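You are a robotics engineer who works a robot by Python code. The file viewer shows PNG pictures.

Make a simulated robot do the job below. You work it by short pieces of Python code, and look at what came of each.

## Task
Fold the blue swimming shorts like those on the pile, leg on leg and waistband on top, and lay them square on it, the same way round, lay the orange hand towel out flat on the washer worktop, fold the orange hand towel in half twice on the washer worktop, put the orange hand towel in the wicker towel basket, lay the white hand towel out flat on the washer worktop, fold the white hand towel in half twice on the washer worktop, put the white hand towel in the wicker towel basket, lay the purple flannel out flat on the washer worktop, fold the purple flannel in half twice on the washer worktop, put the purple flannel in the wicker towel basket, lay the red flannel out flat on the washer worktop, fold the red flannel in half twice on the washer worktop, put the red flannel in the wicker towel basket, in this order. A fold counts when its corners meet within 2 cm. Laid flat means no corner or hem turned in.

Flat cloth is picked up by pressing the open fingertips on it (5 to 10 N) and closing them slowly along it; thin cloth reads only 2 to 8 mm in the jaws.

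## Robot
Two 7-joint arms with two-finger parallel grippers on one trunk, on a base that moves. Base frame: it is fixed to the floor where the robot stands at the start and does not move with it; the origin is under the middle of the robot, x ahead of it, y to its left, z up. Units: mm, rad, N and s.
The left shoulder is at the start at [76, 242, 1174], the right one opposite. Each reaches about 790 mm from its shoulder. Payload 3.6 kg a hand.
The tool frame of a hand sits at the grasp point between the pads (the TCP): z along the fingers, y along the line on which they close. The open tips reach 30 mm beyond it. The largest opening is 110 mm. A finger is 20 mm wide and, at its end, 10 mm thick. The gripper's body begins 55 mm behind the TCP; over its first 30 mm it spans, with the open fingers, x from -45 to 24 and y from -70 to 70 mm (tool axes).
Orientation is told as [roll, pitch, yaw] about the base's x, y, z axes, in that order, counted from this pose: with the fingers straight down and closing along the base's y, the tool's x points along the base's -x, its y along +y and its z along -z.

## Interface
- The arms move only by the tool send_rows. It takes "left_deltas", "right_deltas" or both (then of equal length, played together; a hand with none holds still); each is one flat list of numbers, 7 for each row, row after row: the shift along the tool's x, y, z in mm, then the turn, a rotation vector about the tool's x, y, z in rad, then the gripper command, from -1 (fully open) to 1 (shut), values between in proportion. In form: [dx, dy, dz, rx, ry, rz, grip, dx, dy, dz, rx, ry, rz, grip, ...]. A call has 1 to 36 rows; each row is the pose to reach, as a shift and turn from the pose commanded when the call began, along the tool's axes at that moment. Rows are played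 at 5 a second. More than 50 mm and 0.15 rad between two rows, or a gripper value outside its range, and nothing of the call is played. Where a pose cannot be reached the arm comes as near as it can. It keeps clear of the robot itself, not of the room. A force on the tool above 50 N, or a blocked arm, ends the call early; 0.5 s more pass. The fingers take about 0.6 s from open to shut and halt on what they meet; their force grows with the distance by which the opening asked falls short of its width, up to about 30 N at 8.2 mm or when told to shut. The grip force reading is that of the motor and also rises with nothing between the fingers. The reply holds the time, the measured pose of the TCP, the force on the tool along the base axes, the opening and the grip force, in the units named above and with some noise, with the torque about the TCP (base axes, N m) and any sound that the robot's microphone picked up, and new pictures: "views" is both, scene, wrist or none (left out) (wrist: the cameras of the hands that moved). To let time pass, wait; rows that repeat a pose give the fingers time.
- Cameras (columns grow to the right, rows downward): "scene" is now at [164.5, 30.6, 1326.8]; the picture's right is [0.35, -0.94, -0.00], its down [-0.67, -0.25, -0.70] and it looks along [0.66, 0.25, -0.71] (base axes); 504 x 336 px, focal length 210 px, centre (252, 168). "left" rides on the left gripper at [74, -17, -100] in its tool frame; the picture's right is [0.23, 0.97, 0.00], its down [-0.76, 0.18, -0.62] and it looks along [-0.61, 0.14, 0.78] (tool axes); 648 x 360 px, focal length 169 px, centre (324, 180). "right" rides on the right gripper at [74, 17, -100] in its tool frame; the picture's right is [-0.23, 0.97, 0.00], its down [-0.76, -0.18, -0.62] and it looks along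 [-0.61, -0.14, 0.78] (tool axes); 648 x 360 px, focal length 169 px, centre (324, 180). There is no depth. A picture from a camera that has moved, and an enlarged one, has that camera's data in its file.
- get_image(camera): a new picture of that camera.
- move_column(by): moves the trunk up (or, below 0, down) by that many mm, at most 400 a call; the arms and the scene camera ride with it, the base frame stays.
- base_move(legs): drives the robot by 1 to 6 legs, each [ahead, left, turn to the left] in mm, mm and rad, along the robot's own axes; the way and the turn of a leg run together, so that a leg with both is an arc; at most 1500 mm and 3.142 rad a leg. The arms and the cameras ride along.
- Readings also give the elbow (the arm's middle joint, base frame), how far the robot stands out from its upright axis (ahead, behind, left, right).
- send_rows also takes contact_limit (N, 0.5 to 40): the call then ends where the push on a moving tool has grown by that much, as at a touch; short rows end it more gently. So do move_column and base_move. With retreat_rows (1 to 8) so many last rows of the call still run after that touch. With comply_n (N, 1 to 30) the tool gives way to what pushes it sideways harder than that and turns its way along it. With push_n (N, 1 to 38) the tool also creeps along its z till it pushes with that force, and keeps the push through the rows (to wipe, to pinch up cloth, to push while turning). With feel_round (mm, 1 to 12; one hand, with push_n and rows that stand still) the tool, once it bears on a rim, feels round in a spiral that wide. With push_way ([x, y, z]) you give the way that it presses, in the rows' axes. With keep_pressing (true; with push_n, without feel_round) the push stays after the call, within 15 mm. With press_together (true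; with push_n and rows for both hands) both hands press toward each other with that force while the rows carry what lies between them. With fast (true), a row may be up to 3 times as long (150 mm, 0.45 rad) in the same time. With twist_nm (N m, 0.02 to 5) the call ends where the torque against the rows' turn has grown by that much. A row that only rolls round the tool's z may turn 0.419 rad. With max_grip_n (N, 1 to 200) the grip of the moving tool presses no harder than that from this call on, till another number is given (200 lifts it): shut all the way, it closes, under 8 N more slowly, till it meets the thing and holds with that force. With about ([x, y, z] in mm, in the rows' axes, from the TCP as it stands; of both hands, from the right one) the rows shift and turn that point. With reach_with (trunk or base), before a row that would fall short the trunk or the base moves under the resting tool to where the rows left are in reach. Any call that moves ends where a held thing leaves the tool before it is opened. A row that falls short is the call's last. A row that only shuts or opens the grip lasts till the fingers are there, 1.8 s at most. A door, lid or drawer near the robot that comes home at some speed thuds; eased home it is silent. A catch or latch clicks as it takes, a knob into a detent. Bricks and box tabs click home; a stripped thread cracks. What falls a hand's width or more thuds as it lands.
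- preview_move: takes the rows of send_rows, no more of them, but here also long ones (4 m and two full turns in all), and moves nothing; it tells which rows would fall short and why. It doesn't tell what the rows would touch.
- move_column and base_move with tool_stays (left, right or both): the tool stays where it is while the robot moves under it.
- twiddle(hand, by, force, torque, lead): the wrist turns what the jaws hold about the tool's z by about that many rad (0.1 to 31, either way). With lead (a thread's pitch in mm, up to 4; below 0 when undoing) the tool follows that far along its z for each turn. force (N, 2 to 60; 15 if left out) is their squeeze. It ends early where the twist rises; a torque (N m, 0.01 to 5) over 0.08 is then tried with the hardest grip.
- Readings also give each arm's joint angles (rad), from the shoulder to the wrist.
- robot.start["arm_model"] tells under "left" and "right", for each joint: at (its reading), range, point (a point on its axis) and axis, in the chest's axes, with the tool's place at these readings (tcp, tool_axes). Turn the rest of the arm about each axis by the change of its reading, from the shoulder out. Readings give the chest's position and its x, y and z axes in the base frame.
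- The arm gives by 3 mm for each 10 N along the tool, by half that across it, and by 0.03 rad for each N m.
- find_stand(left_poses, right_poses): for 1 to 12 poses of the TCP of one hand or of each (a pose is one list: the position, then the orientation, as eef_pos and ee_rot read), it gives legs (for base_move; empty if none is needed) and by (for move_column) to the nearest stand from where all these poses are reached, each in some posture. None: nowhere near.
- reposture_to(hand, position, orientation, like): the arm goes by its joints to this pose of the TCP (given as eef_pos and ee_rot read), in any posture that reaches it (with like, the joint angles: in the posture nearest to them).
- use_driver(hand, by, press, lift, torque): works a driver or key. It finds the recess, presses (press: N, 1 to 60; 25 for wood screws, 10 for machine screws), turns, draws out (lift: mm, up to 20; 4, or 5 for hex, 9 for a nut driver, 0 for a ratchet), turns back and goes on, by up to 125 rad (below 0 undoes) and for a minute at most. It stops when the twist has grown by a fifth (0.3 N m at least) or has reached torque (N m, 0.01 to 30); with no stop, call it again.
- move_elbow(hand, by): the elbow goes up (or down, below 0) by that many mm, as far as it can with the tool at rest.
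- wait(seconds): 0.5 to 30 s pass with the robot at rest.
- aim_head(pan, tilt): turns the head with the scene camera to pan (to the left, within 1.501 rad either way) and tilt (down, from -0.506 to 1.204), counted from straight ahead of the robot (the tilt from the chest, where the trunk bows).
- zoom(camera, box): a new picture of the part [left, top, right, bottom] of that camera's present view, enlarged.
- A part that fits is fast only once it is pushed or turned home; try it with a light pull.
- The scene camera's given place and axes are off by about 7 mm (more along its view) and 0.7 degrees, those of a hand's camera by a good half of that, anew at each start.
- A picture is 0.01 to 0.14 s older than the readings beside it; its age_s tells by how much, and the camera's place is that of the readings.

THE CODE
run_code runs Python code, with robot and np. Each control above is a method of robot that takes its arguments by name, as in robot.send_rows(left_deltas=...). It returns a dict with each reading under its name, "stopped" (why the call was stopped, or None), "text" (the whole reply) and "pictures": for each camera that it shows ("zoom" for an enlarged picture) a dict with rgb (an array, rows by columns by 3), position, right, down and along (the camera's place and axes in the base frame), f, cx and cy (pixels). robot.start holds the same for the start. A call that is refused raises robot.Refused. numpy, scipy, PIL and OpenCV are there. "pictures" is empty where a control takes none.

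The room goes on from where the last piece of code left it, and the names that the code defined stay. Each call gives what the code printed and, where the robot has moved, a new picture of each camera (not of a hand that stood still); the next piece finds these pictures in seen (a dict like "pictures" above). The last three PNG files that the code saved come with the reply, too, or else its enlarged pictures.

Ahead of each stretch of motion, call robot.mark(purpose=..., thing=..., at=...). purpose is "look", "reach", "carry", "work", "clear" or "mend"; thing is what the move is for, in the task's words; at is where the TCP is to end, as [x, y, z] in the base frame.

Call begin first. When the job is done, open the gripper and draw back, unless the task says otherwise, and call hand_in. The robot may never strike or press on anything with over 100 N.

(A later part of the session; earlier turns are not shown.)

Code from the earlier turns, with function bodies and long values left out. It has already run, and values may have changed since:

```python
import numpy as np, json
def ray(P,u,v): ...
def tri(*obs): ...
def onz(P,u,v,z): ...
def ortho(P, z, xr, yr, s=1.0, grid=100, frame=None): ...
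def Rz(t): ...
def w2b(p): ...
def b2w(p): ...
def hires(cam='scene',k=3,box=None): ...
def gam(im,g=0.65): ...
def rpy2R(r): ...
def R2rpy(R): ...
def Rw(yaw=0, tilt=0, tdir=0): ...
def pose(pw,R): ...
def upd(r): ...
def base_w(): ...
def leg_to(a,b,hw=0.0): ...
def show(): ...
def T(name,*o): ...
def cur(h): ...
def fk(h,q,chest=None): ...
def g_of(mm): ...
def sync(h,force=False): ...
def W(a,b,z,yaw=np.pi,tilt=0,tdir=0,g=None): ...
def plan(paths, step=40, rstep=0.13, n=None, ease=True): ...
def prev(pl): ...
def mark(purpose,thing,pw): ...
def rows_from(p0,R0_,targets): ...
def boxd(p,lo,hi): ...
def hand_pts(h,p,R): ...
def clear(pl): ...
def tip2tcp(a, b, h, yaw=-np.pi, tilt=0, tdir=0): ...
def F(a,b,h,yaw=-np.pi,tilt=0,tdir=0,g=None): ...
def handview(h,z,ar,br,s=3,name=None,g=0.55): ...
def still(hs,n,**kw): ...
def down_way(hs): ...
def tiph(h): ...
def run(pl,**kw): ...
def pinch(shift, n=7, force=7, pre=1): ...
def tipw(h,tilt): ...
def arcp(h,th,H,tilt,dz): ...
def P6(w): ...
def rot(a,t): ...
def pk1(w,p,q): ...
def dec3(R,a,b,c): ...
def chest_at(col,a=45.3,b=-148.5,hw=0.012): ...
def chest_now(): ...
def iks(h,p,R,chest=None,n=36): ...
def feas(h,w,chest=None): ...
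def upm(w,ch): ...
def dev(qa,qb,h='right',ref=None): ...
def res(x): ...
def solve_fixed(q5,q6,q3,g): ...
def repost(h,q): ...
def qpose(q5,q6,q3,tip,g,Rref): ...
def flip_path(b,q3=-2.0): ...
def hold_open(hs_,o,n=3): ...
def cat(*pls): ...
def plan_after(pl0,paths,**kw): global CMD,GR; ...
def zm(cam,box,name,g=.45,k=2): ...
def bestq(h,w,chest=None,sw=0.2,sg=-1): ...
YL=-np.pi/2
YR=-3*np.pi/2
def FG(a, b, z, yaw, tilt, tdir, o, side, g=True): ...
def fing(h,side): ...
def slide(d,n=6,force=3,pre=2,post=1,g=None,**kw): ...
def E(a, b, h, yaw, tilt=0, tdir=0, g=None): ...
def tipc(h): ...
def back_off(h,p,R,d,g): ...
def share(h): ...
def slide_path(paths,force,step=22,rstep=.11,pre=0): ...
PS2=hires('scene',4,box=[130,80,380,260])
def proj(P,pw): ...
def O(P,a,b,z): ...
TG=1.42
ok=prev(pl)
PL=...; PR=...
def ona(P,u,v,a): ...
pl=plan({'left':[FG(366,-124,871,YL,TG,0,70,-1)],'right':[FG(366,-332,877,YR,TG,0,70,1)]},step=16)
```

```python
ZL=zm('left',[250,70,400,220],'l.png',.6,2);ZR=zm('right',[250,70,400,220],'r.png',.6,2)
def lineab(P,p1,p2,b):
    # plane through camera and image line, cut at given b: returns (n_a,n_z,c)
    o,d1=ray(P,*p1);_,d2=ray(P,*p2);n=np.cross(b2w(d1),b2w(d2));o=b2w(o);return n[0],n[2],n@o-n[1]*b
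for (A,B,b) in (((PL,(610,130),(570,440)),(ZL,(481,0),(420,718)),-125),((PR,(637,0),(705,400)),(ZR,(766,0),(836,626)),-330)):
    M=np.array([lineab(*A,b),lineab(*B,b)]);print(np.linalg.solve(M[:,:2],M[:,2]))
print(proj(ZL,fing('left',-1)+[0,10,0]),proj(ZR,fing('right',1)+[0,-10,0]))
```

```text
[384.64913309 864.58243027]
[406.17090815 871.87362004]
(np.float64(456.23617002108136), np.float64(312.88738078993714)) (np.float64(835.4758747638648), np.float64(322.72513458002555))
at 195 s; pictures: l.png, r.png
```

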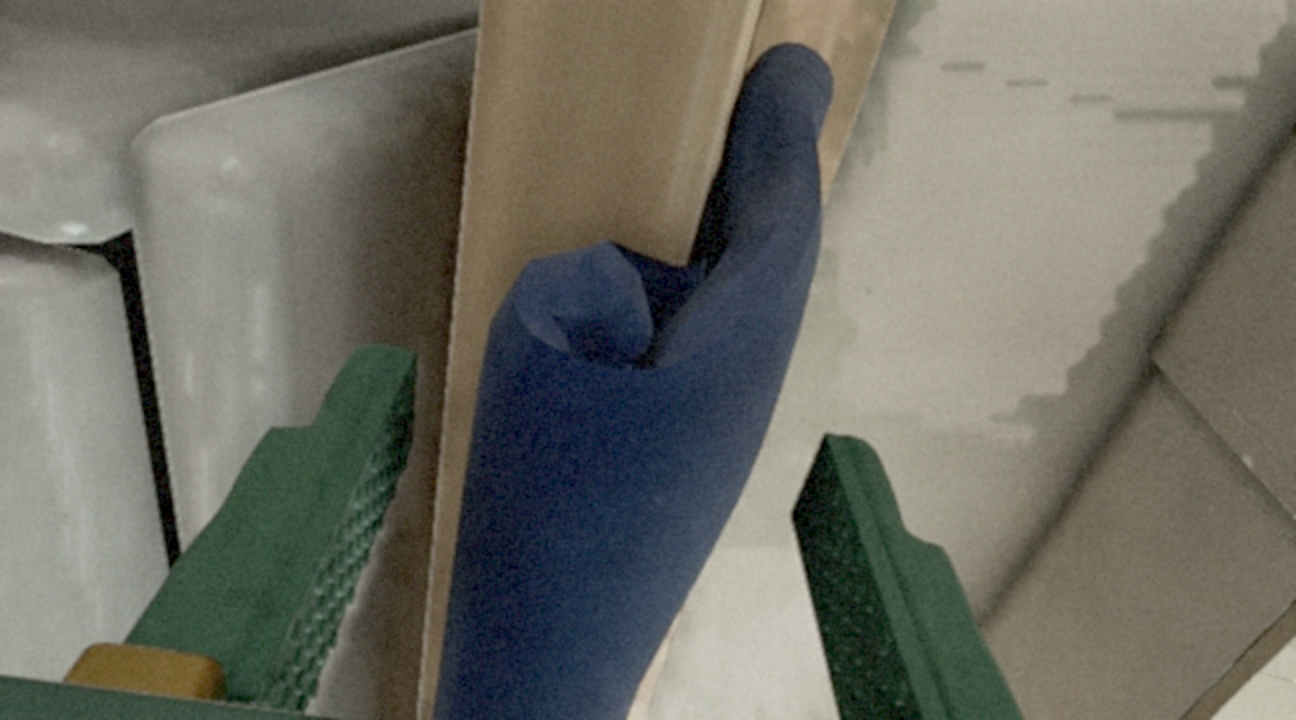

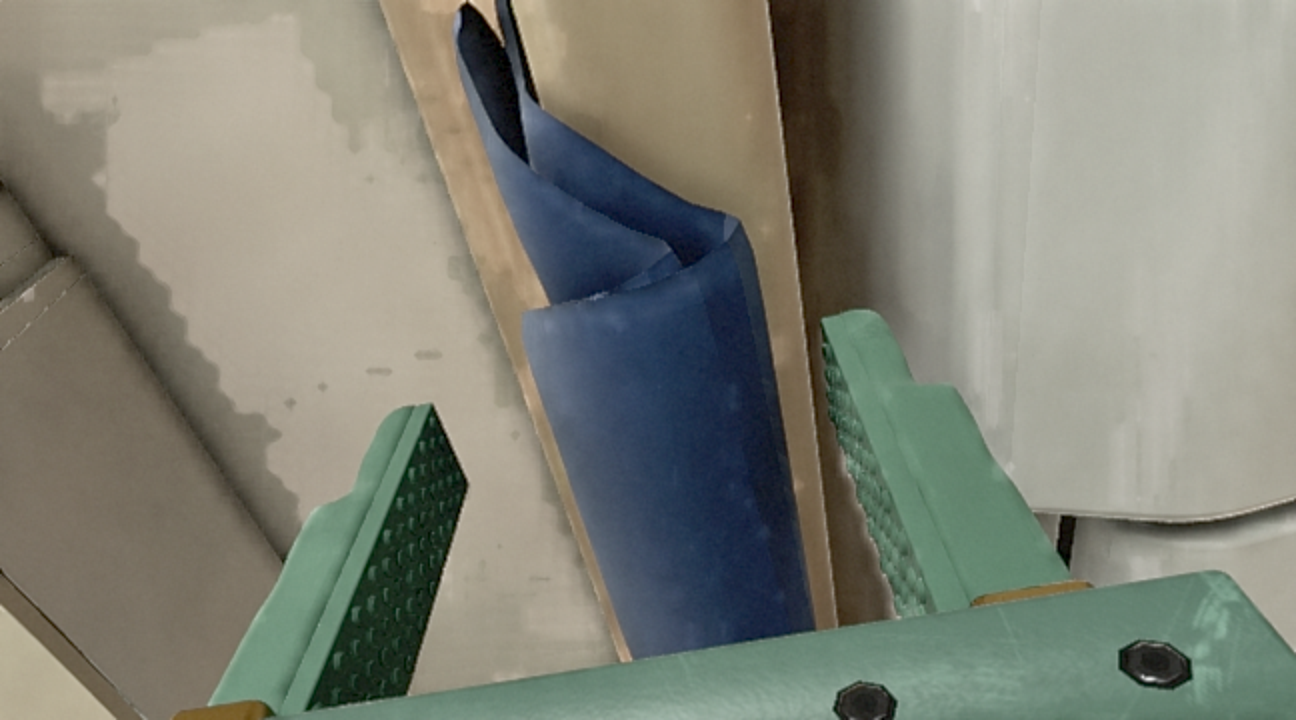

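```python
pl=plan({'left':[FG(369,-124,895,YL,TG,0,46,-1),FG(371,-124,911,YL,TG,0,20,-1),E(371,-124,8,YL,TG,0,0)],
         'right':[FG(369,-332,899,YR,TG,0,46,1),FG(371,-332,915,YR,TG,0,20,1),E(371,-332,12,YR,TG,0,0)]},step=6,n=8,ease=False)
pl={h:v+[v[-1]] for h,v in pl.items()}
r=run(pl);show();print(tipc('left'),tipc('right'))
zm('left',[250,70,400,220],'l.png',.6,2);zm('right',[250,70,400,220],'r.png',.6,2)
PS=hires('scene',4,box=[130,80,380,260])
gam(ortho(PS,916,(280,700),(-500,0),2.5,frame=w2b,grid=50),.6).save('o.png')
```

```text
t 197.3 stopped None base [-1.00621e+02 -2.54008e+02  2.00000e-03] chest [ -88. -258. 1378.] pitch 0.031 travel [-491.0, 272.0]
left [ 342.1 -124.9  920.1] z [ 0.99  0.   -0.15] y [0.15 0.   0.99] F [ 0.1 -0.3  0.5] open 8.7 gf 29.5 elb [ 146.   67. 1166.] q [0.88, 0.346, -2.171, 1.408, -0.08, -1.827, 1.354]
right [ 341.9 -332.3  924.4] z [ 0.99  0.   -0.15] y [-0.15 -0.   -0.99] F [ 0.5  0.9 -0.2] open 11.3 gf 30.1 elb [ 125. -555. 1137.] q [0.74, 0.265, -1.936, 1.34, -0.22, -1.74, 1.138]
[ 371.7 -124.9    7.6] [ 371.5 -332.2   11.9]
at 197 s; pictures: scene, right, left, l.png, r.png, o.png
```

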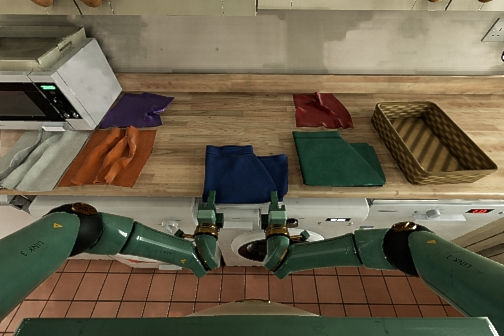

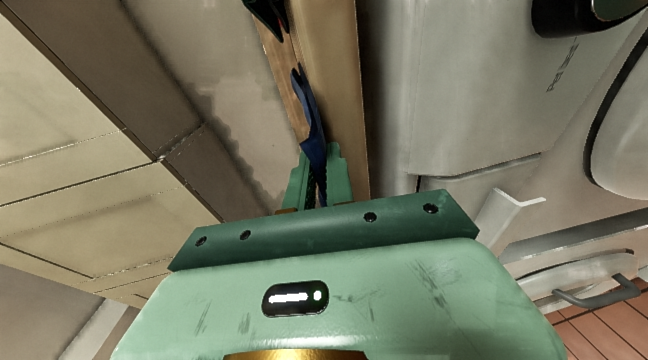

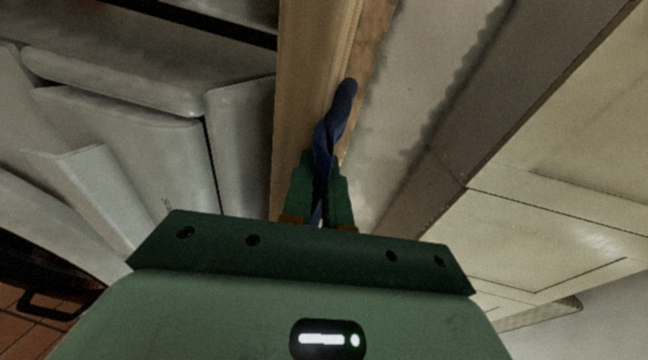

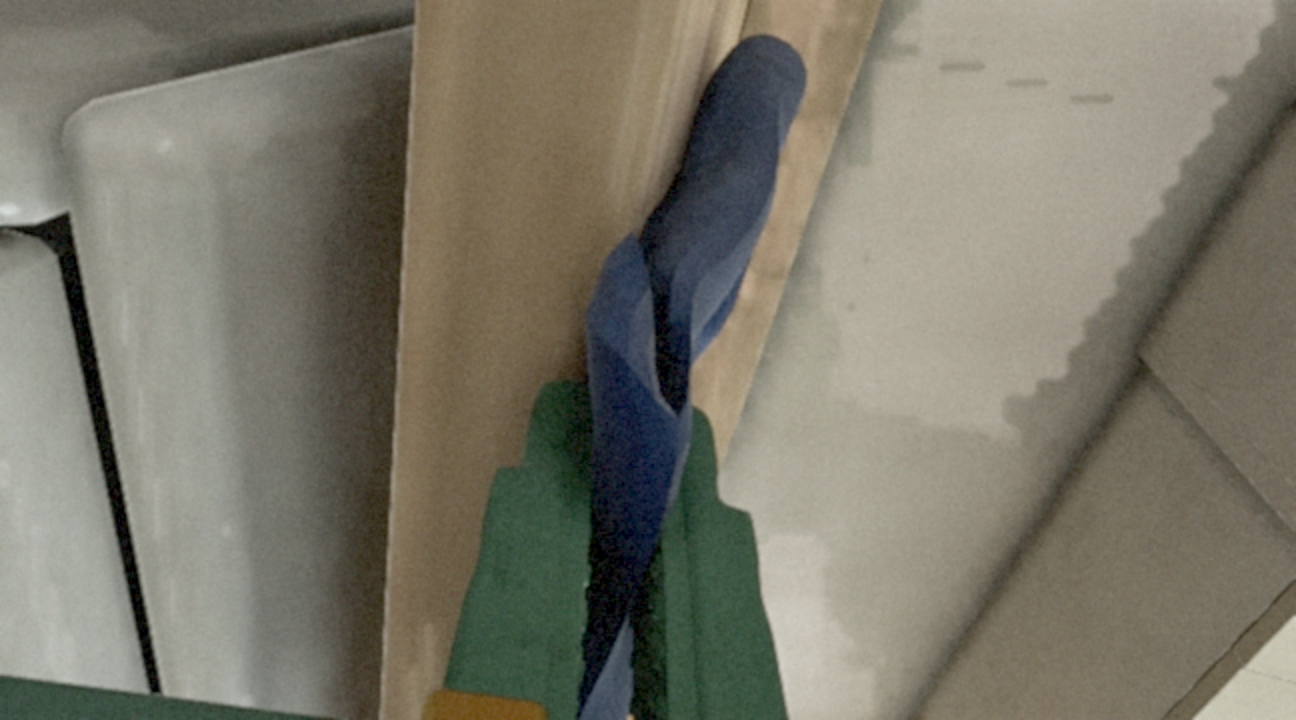

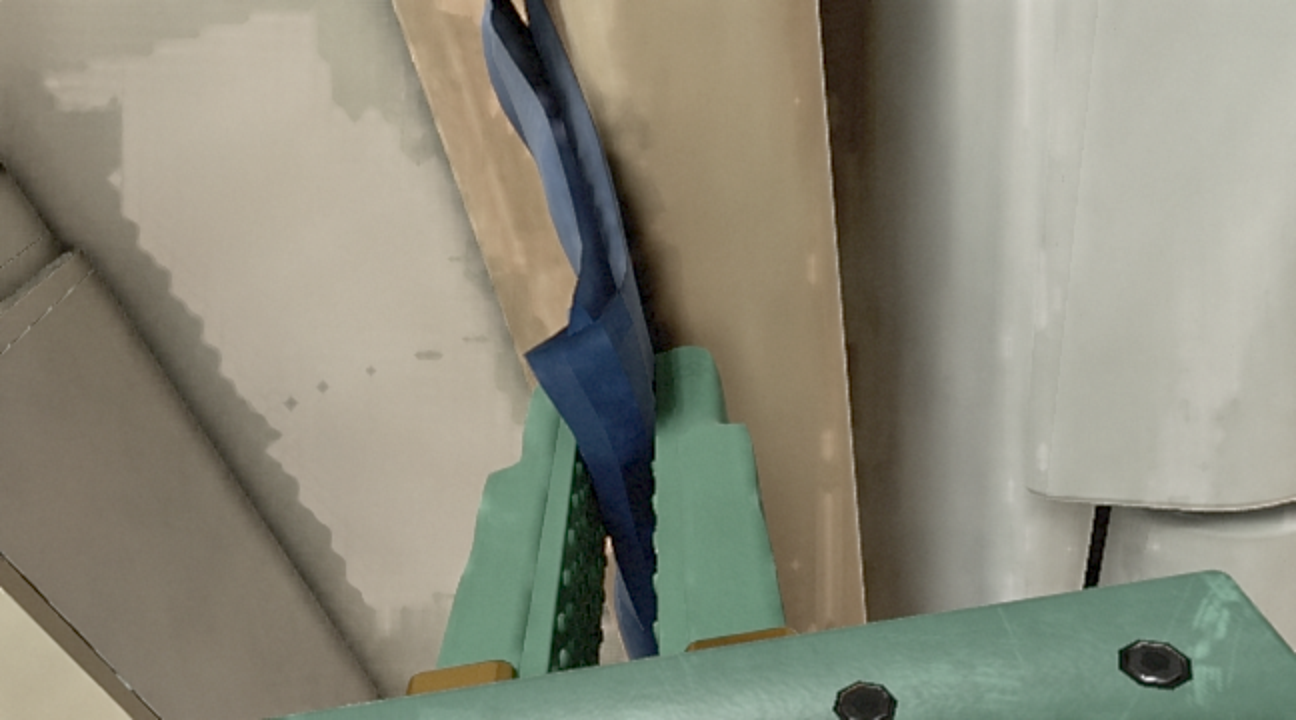

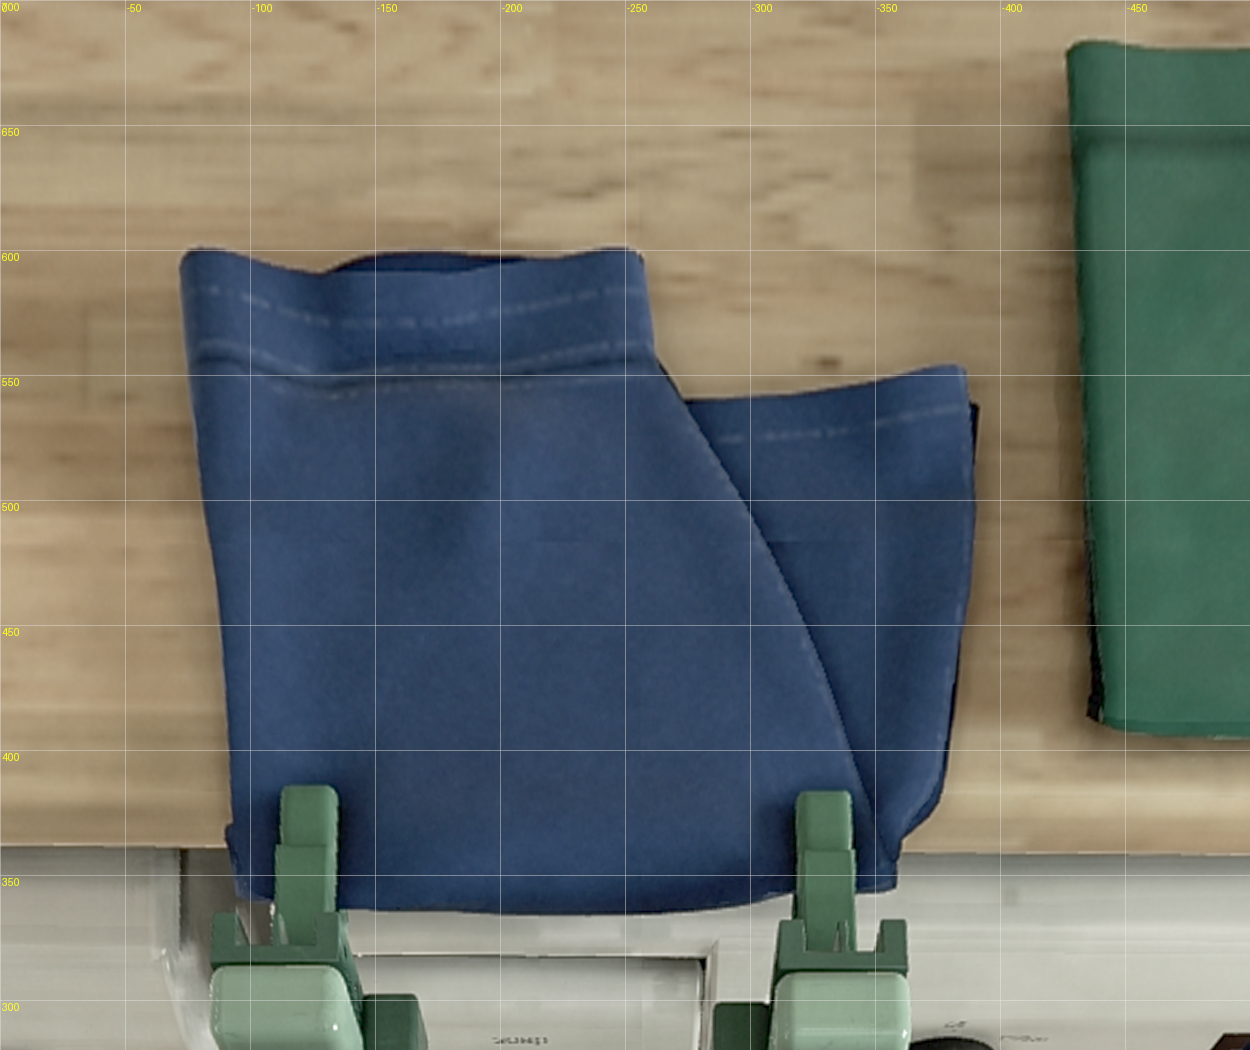

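```python
def both(a,h,t,db=0,bl=-124.5,br=-332,dh=4,g=None):
    return E(a,bl+db,h,YL,t,0,g),E(a,br+db,h+dh,YR,t,0,g)
def wp2(L): return {'left':[x[0] for x in L],'right':[x[1] for x in L]}
pl=plan(wp2([both(376,45,1.3),both(420,130,1.1),both(500,225,.92),both(560,290,.85)]),step=32)
ok=prev(pl);clear(pl)
if ok:
    mark('carry','blue swimming shorts',[404,-471,956])
    r=run(pl);show()
    if not r['stopped']:
        gam(hires('scene',2)['rgb'],.6).save('s.png')
        PL=hires('left',2);PR=hires('right',2)
        gam(PL['rgb'],.6).save('l.png');gam(PR['rgb'],.6).save('r.png')
```

```text
13 rows: every row is in reach
clearances {}
t 200.5 stopped None base [-1.00621e+02 -2.54008e+02  2.00000e-03] chest [ -88. -258. 1378.] pitch 0.031 travel [-491.0, 272.0]
left [ 539.  -125.7 1217.1] z [ 0.75 -0.   -0.66] y [ 0.66 -0.    0.75] F [ 0.  -0.9 -1.6] open 8.5 gf 28.8 elb [ 221.   94. 1417.] q [1.772, 0.445, -1.937, 1.504, 1.175, -1.133, 0.145]
right [ 538.3 -332.2 1221.8] z [ 0.75  0.   -0.66] y [-0.66 -0.   -0.75] F [-0.1  0.7 -1.1] open 11.0 gf 30.6 elb [ 234. -574. 1338.] q [1.459, 0.332, -1.456, 1.422, 1.075, -1.471, 0.051]
at 202 s; pictures: scene, right, left, s.png, l.png, r.png
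```

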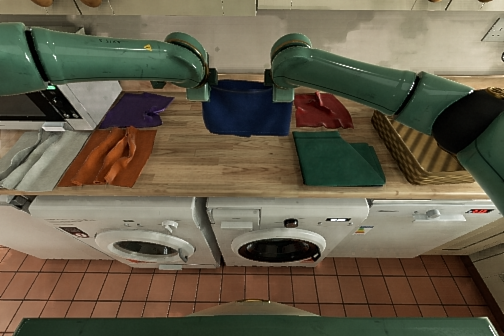

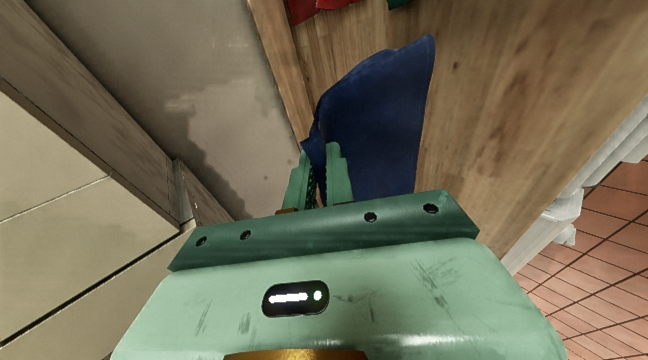

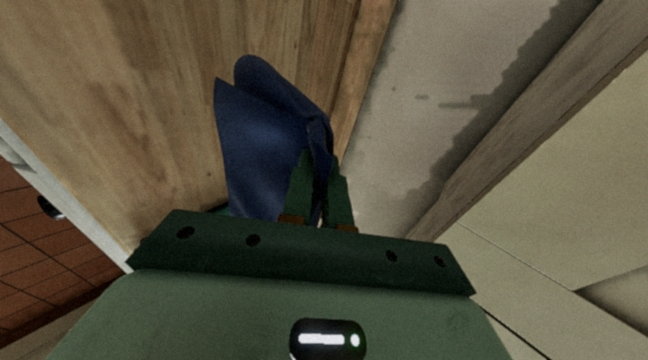

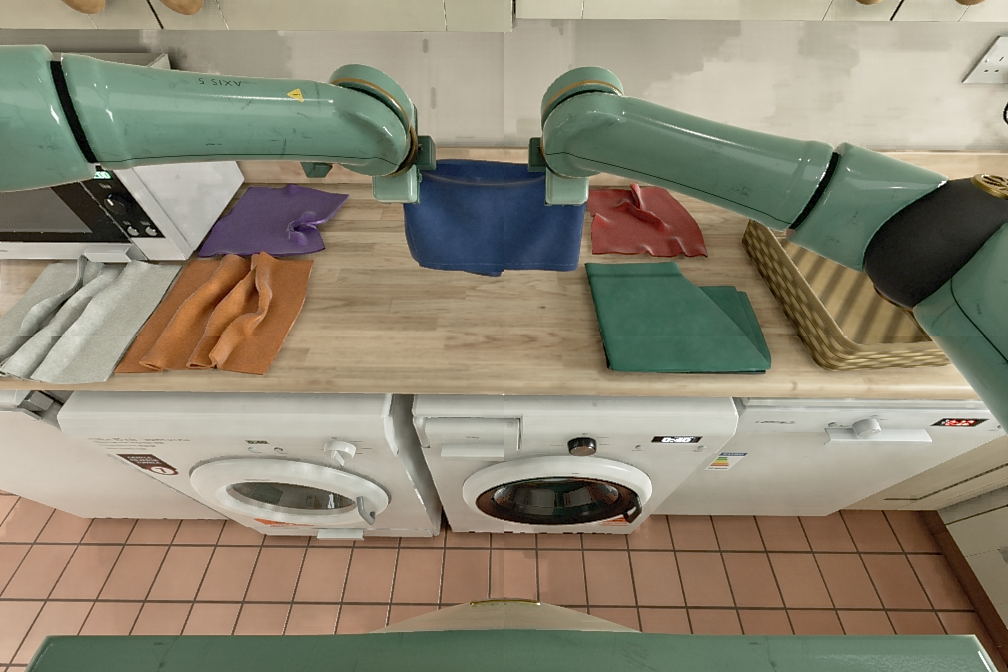

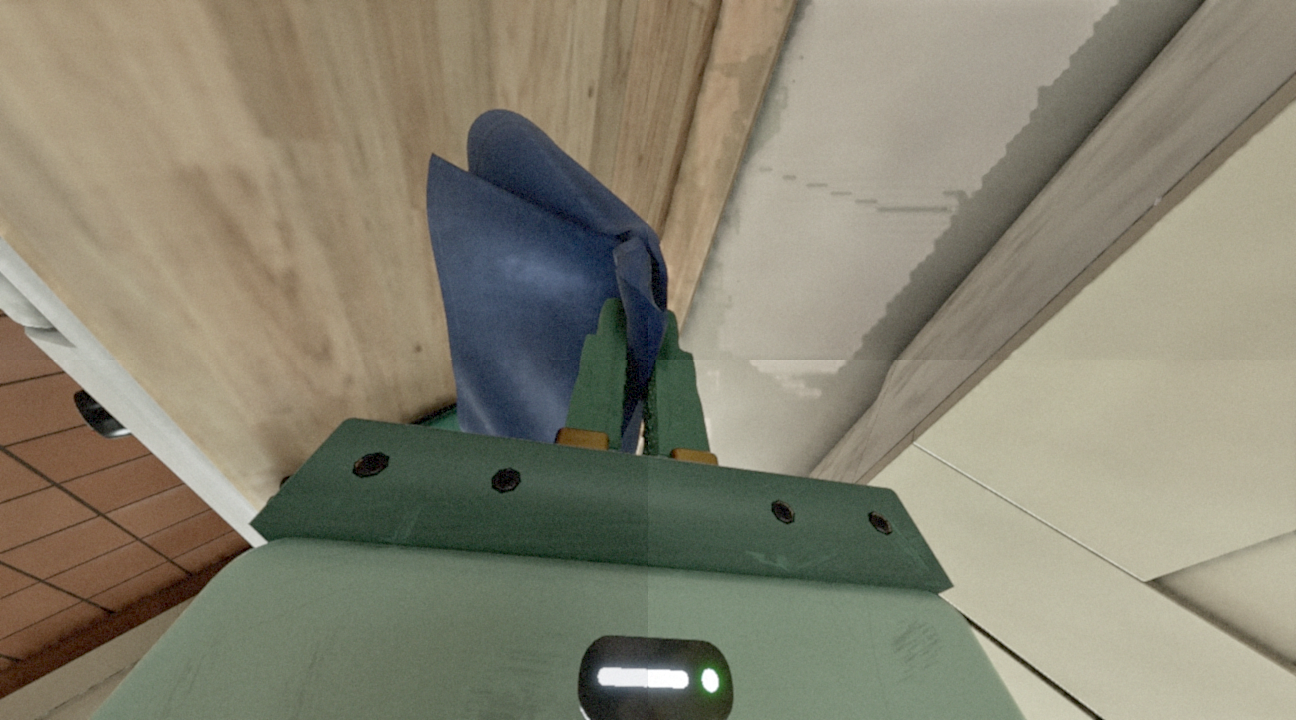

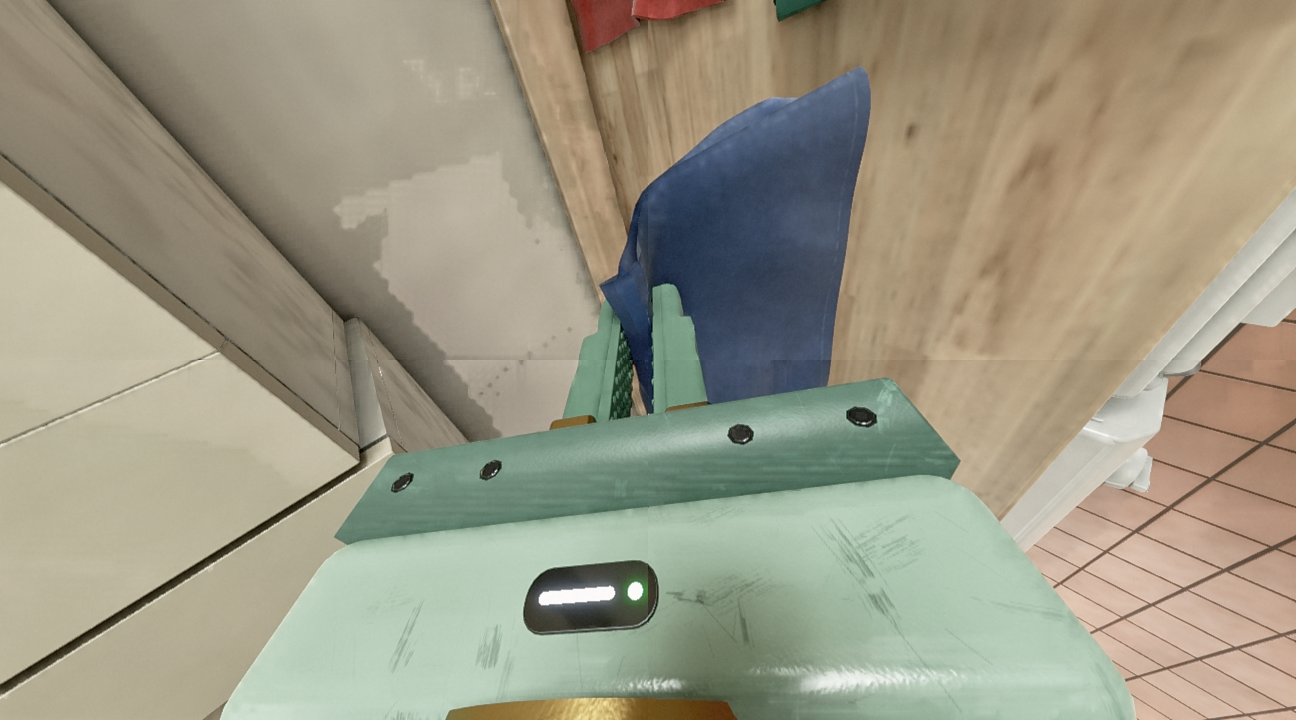

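```python
ZS=zm('scene',[190,75,310,155],'z.png',.6,2.5)
PS=hires('scene',2)
T('hemL',(PS,419,265),(PL,432,155));T('hemR',(PS,578,268),(PR,862,68))
def onb(P,u,v,b):
    o,d=ray(P,u,v);o=b2w(o);d=b2w(d);return (o+d*(b-o[1])/d[1]).round(1)
print([onb(PL,480,115,b) for b in(-70,-80,-90)])
print([ona(PS,500,276,a) for a in(570,590,610)])
```

```text
hemL [ 548. -110. 1031.] [0.3 0.3]
hemR [ 568. -388. 1007.] [0.4 0.4]
[array([ 516.6,  -70. , 1148.7]), array([ 553.1,  -80. , 1079.7]), array([ 589.6,  -90. , 1010.7])]
[array([ 570. , -248.5,  984.5]), array([ 590. , -248.2,  965.5]), array([ 610. , -247.9,  946.5])]
at 202 s; pictures: z.png
```

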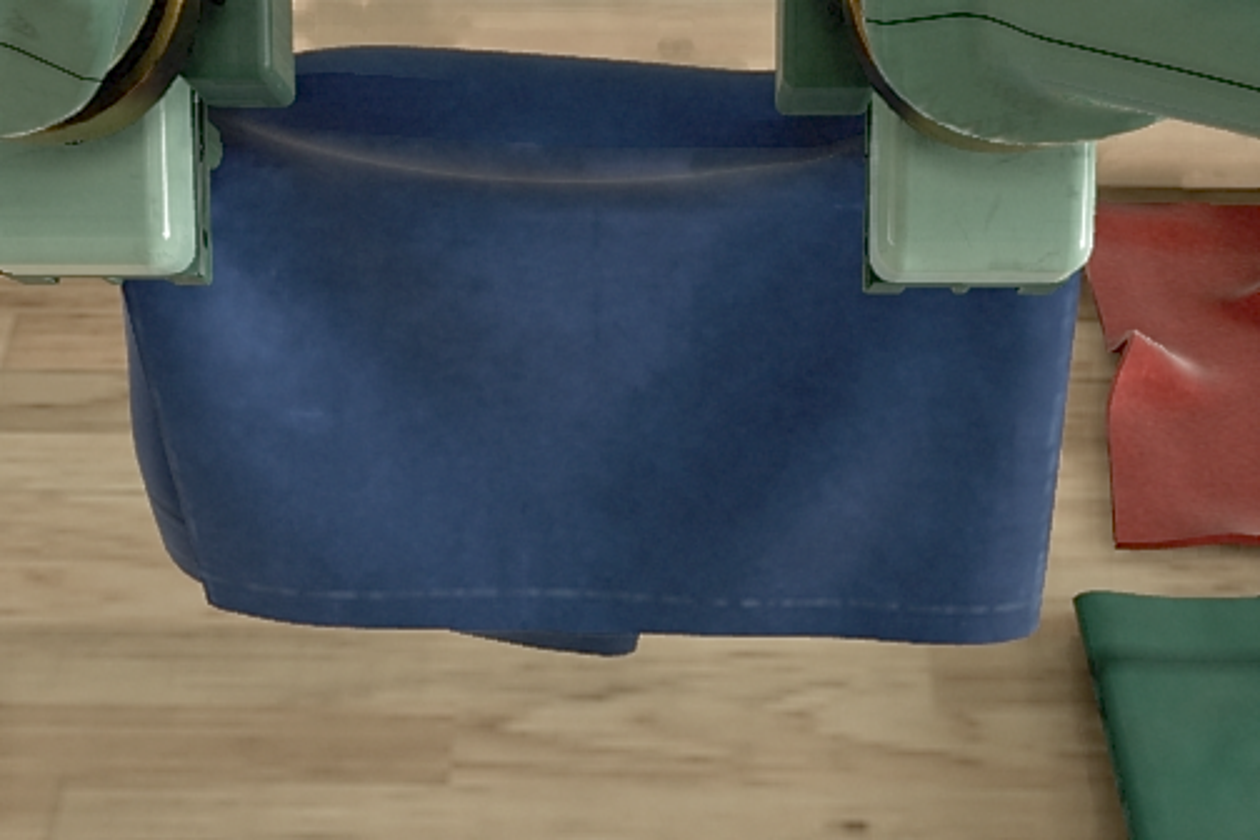

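```python
r=upd(robot.base_move(legs=[leg_to(-40,-585,0)]));print(r['stopped']);sync('left',True);sync('right',True);show()
PS=hires('scene',4,box=[150,80,350,220])
gam(ortho(PS,931,(350,720),(-800,-380),2.5,frame=w2b,grid=50),.6).save('o2.png')
```

```text
None
t 204.3 stopped None base [-3.78670e+01 -5.94151e+02 -3.00000e-03] chest [ -27. -589. 1378.] pitch 0.031 travel [-492.0, 272.0]
left [ 600.3 -460.  1216.9] z [ 0.75 -0.   -0.66] y [ 0.66 -0.    0.75] F [ 0.3 -0.7 -1.1] open 8.5 gf 28.8 elb [ 284. -240. 1417.] q [1.772, 0.445, -1.937, 1.504, 1.175, -1.133, 0.147]
right [ 598.8 -666.9 1221.1] z [ 0.75 -0.   -0.66] y [-0.66 -0.   -0.75] F [ 0.3  1.2 -1.1] open 11.0 gf 29.9 elb [ 293. -908. 1338.] q [1.459, 0.332, -1.457, 1.422, 1.075, -1.471, 0.051]
at 206 s; pictures: scene, right, left, o2.png
```

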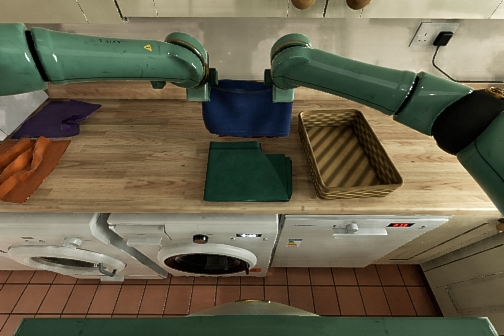

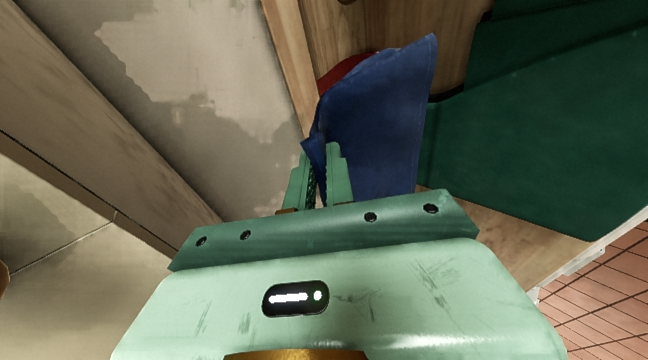

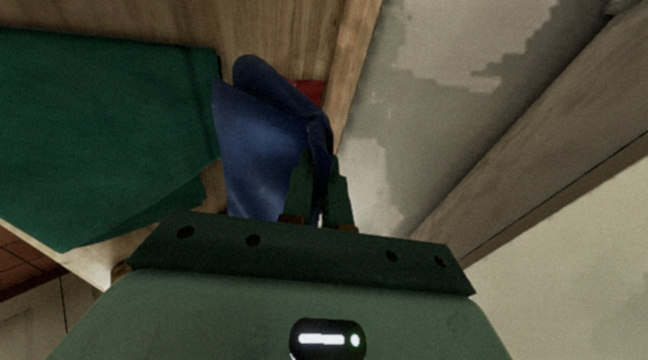

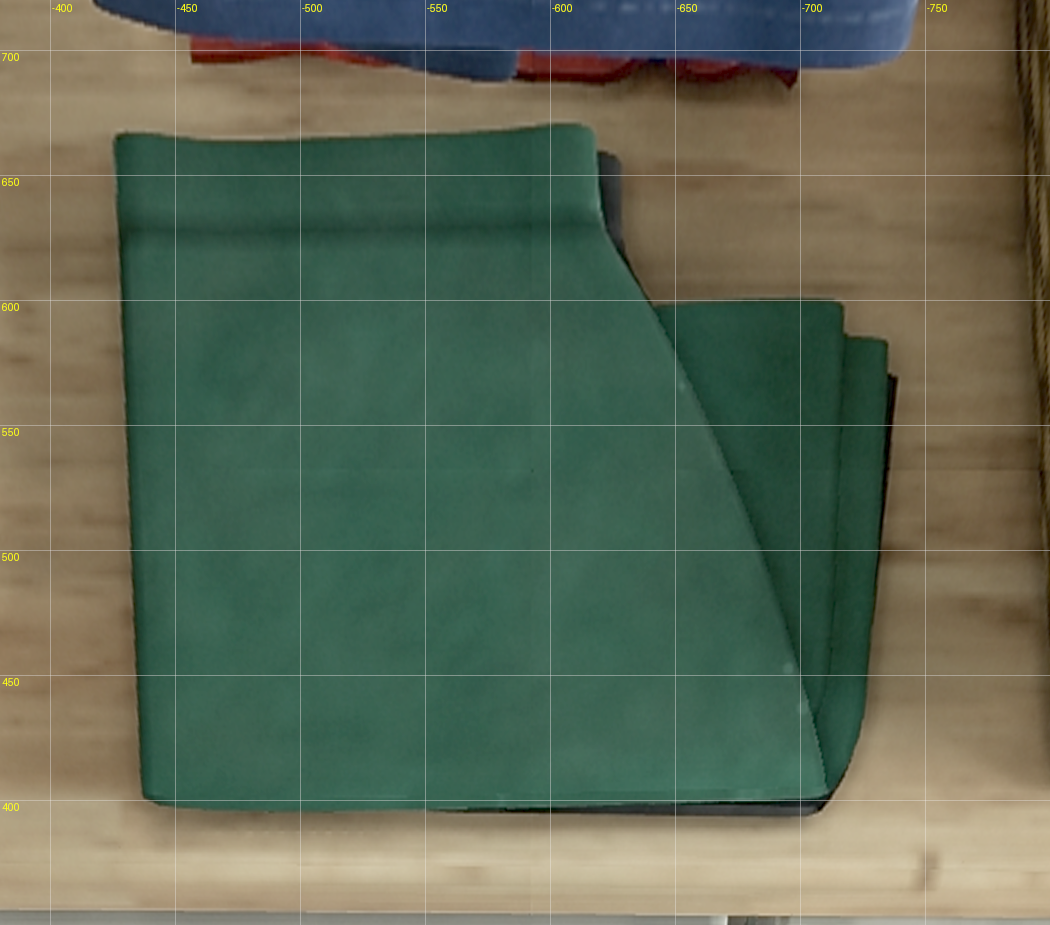

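```python
DB=-348
pl=plan(wp2([both(668,280,.88,DB),both(655,246,.88,DB),both(618,205,.9,DB),both(555,152,.98,DB)]),step=24)
ok=prev(pl);c=clear(pl)
if ok and c:
    r=run(pl);show()
    PL=hires('left',2);PR=hires('right',2)
    gam(PL['rgb'],.6).save('l.png');gam(PR['rgb'],.6).save('r.png');zm('scene',[180,90,320,210],'z.png',.6,2.5)
```

```text
11 rows: every row is in reach
clearances {('left', 'cupboard'): 32, ('right', 'cupboard'): 30}
t 208.1 stopped None base [-3.79680e+01 -5.93804e+02 -3.00000e-03] chest [ -28. -591. 1378.] pitch 0.031 travel [-492.0, 272.0]
left [ 529.4 -473.5 1077.1] z [ 0.83  0.   -0.56] y [0.56 0.   0.83] F [ 0.3 -1.1 -0.9] open 8.5 gf 28.8 elb [ 277. -235. 1317.] q [1.429, 0.463, -1.979, 1.682, 0.609, -1.319, 0.641]
right [ 529.3 -680.4 1080.7] z [ 0.83  0.   -0.56] y [-0.56  0.   -0.83] F [ 0.2  1.  -0.3] open 11.1 gf 29.7 elb [ 254. -940. 1245.] q [1.134, 0.44, -1.571, 1.646, 0.539, -1.424, 0.361]
at 208 s; pictures: scene, right, left, l.png, r.png, z.png
```

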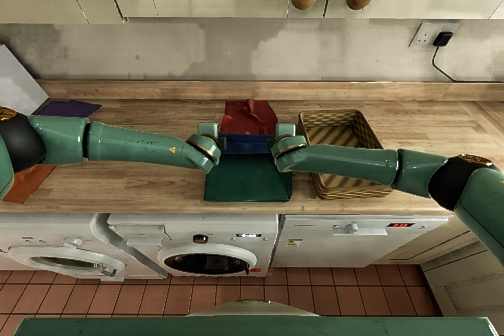

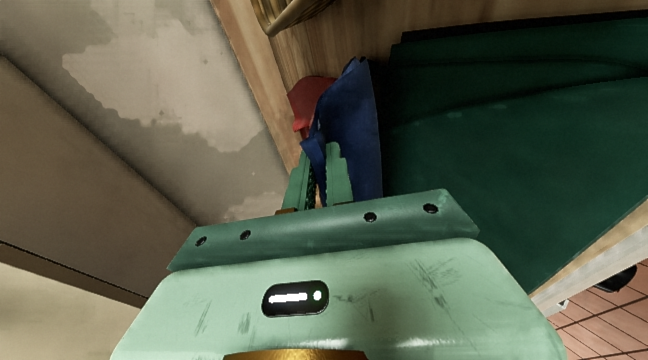

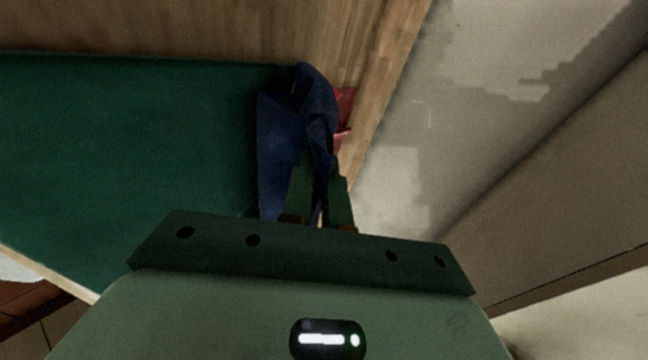

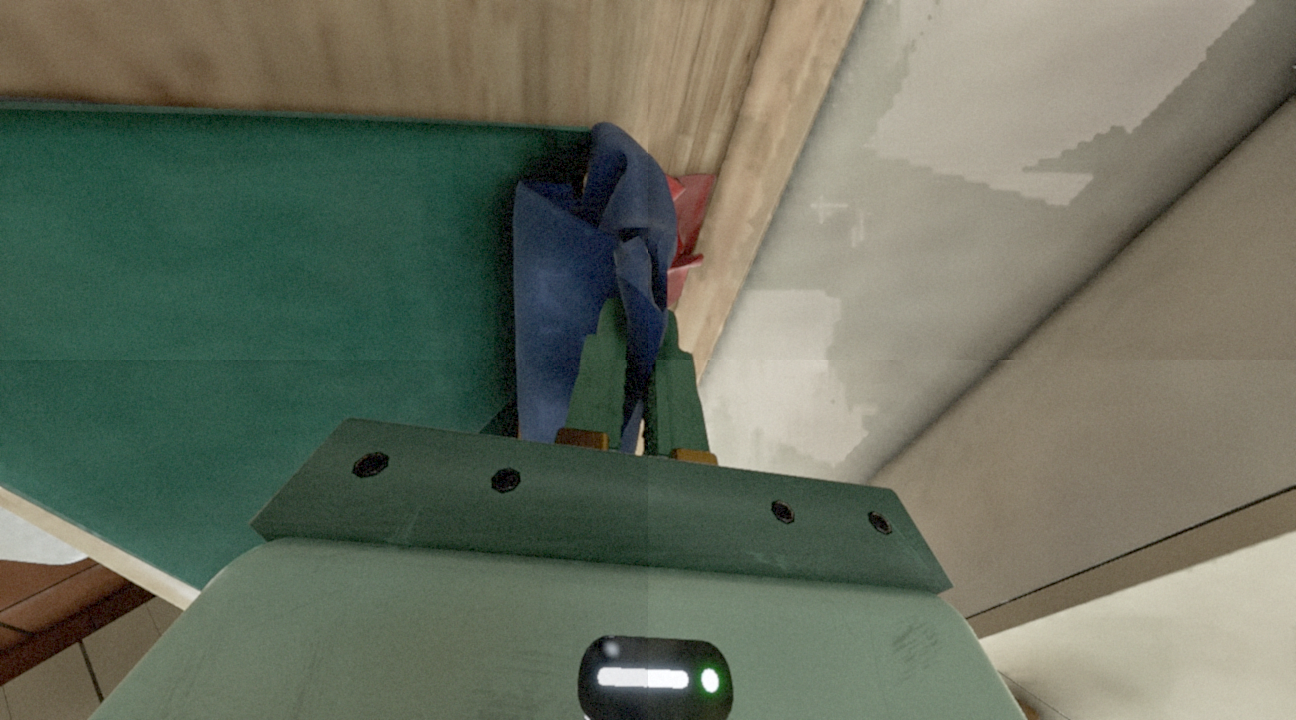

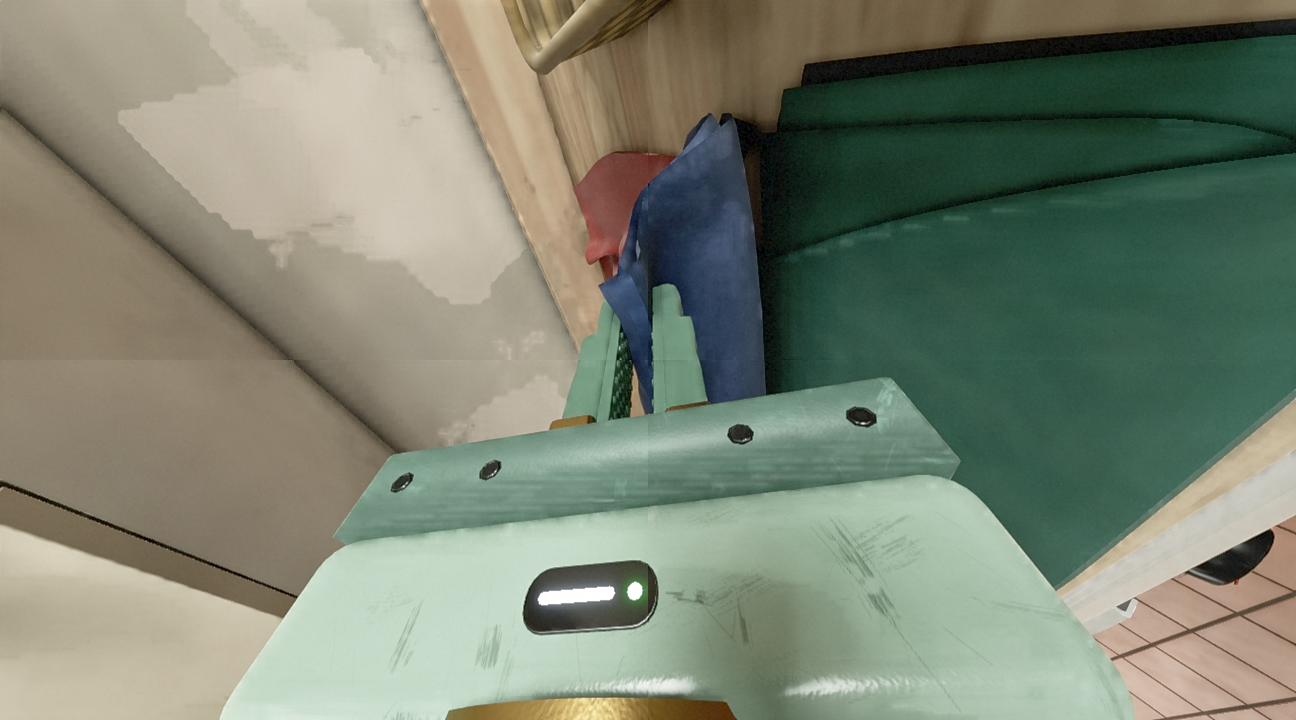

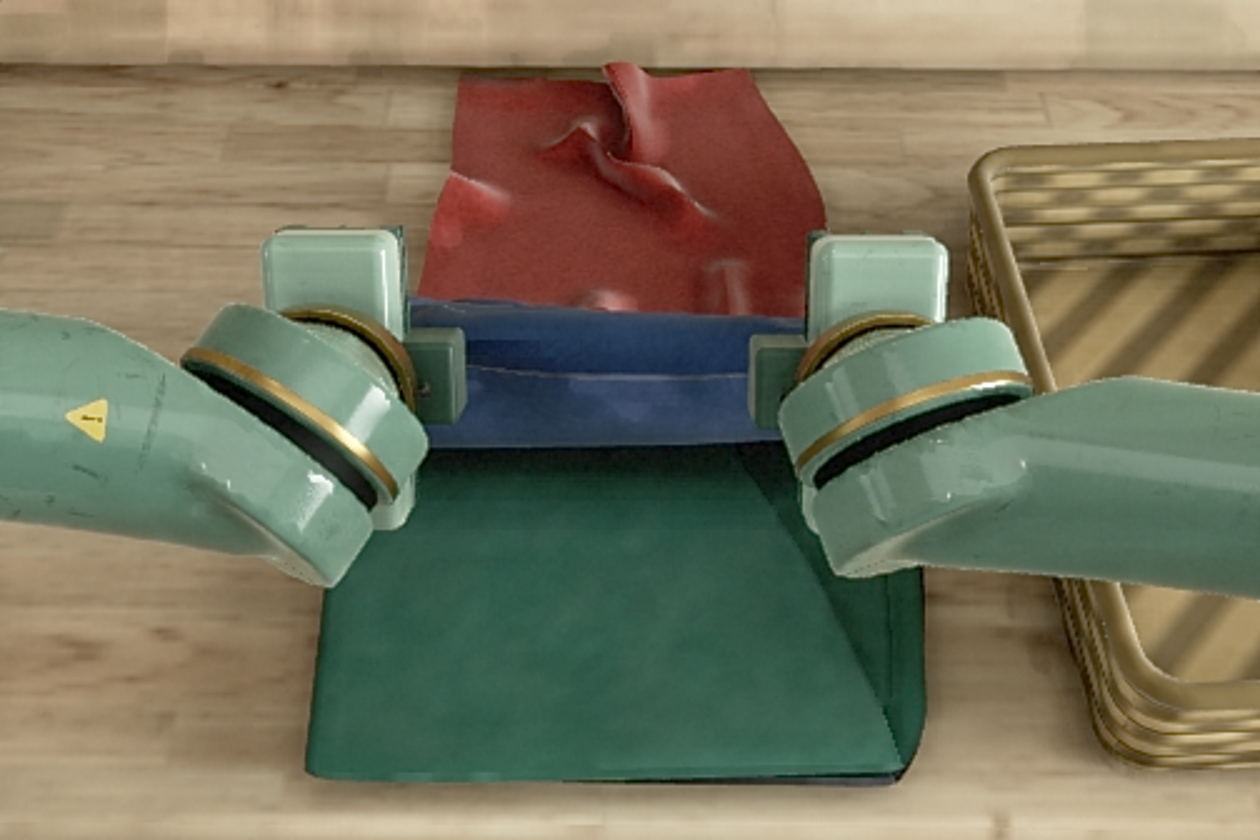

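```python
ZL=zm('left',[235,45,365,135],'l.png',.45,2.2);ZR=zm('right',[300,40,430,130],'r.png',.45,2.2)
print(onz(PL,517,184,931).round(),b2w(onz(PL,517,184,931)),b2w(onz(PL,590,170,915)),b2w(onz(PR,722,116,912)),b2w(onz(PR,765,380,931)))
```

```text
[ 704. -265.  931.] [ 591.57375697 -463.64415241  931.        ] [ 676.85673351 -460.82388426  915.        ] [ 662.09475864 -727.49882514  912.        ] [ 611.26157257 -508.00359241  931.        ]
at 208 s; pictures: l.png, r.png
```

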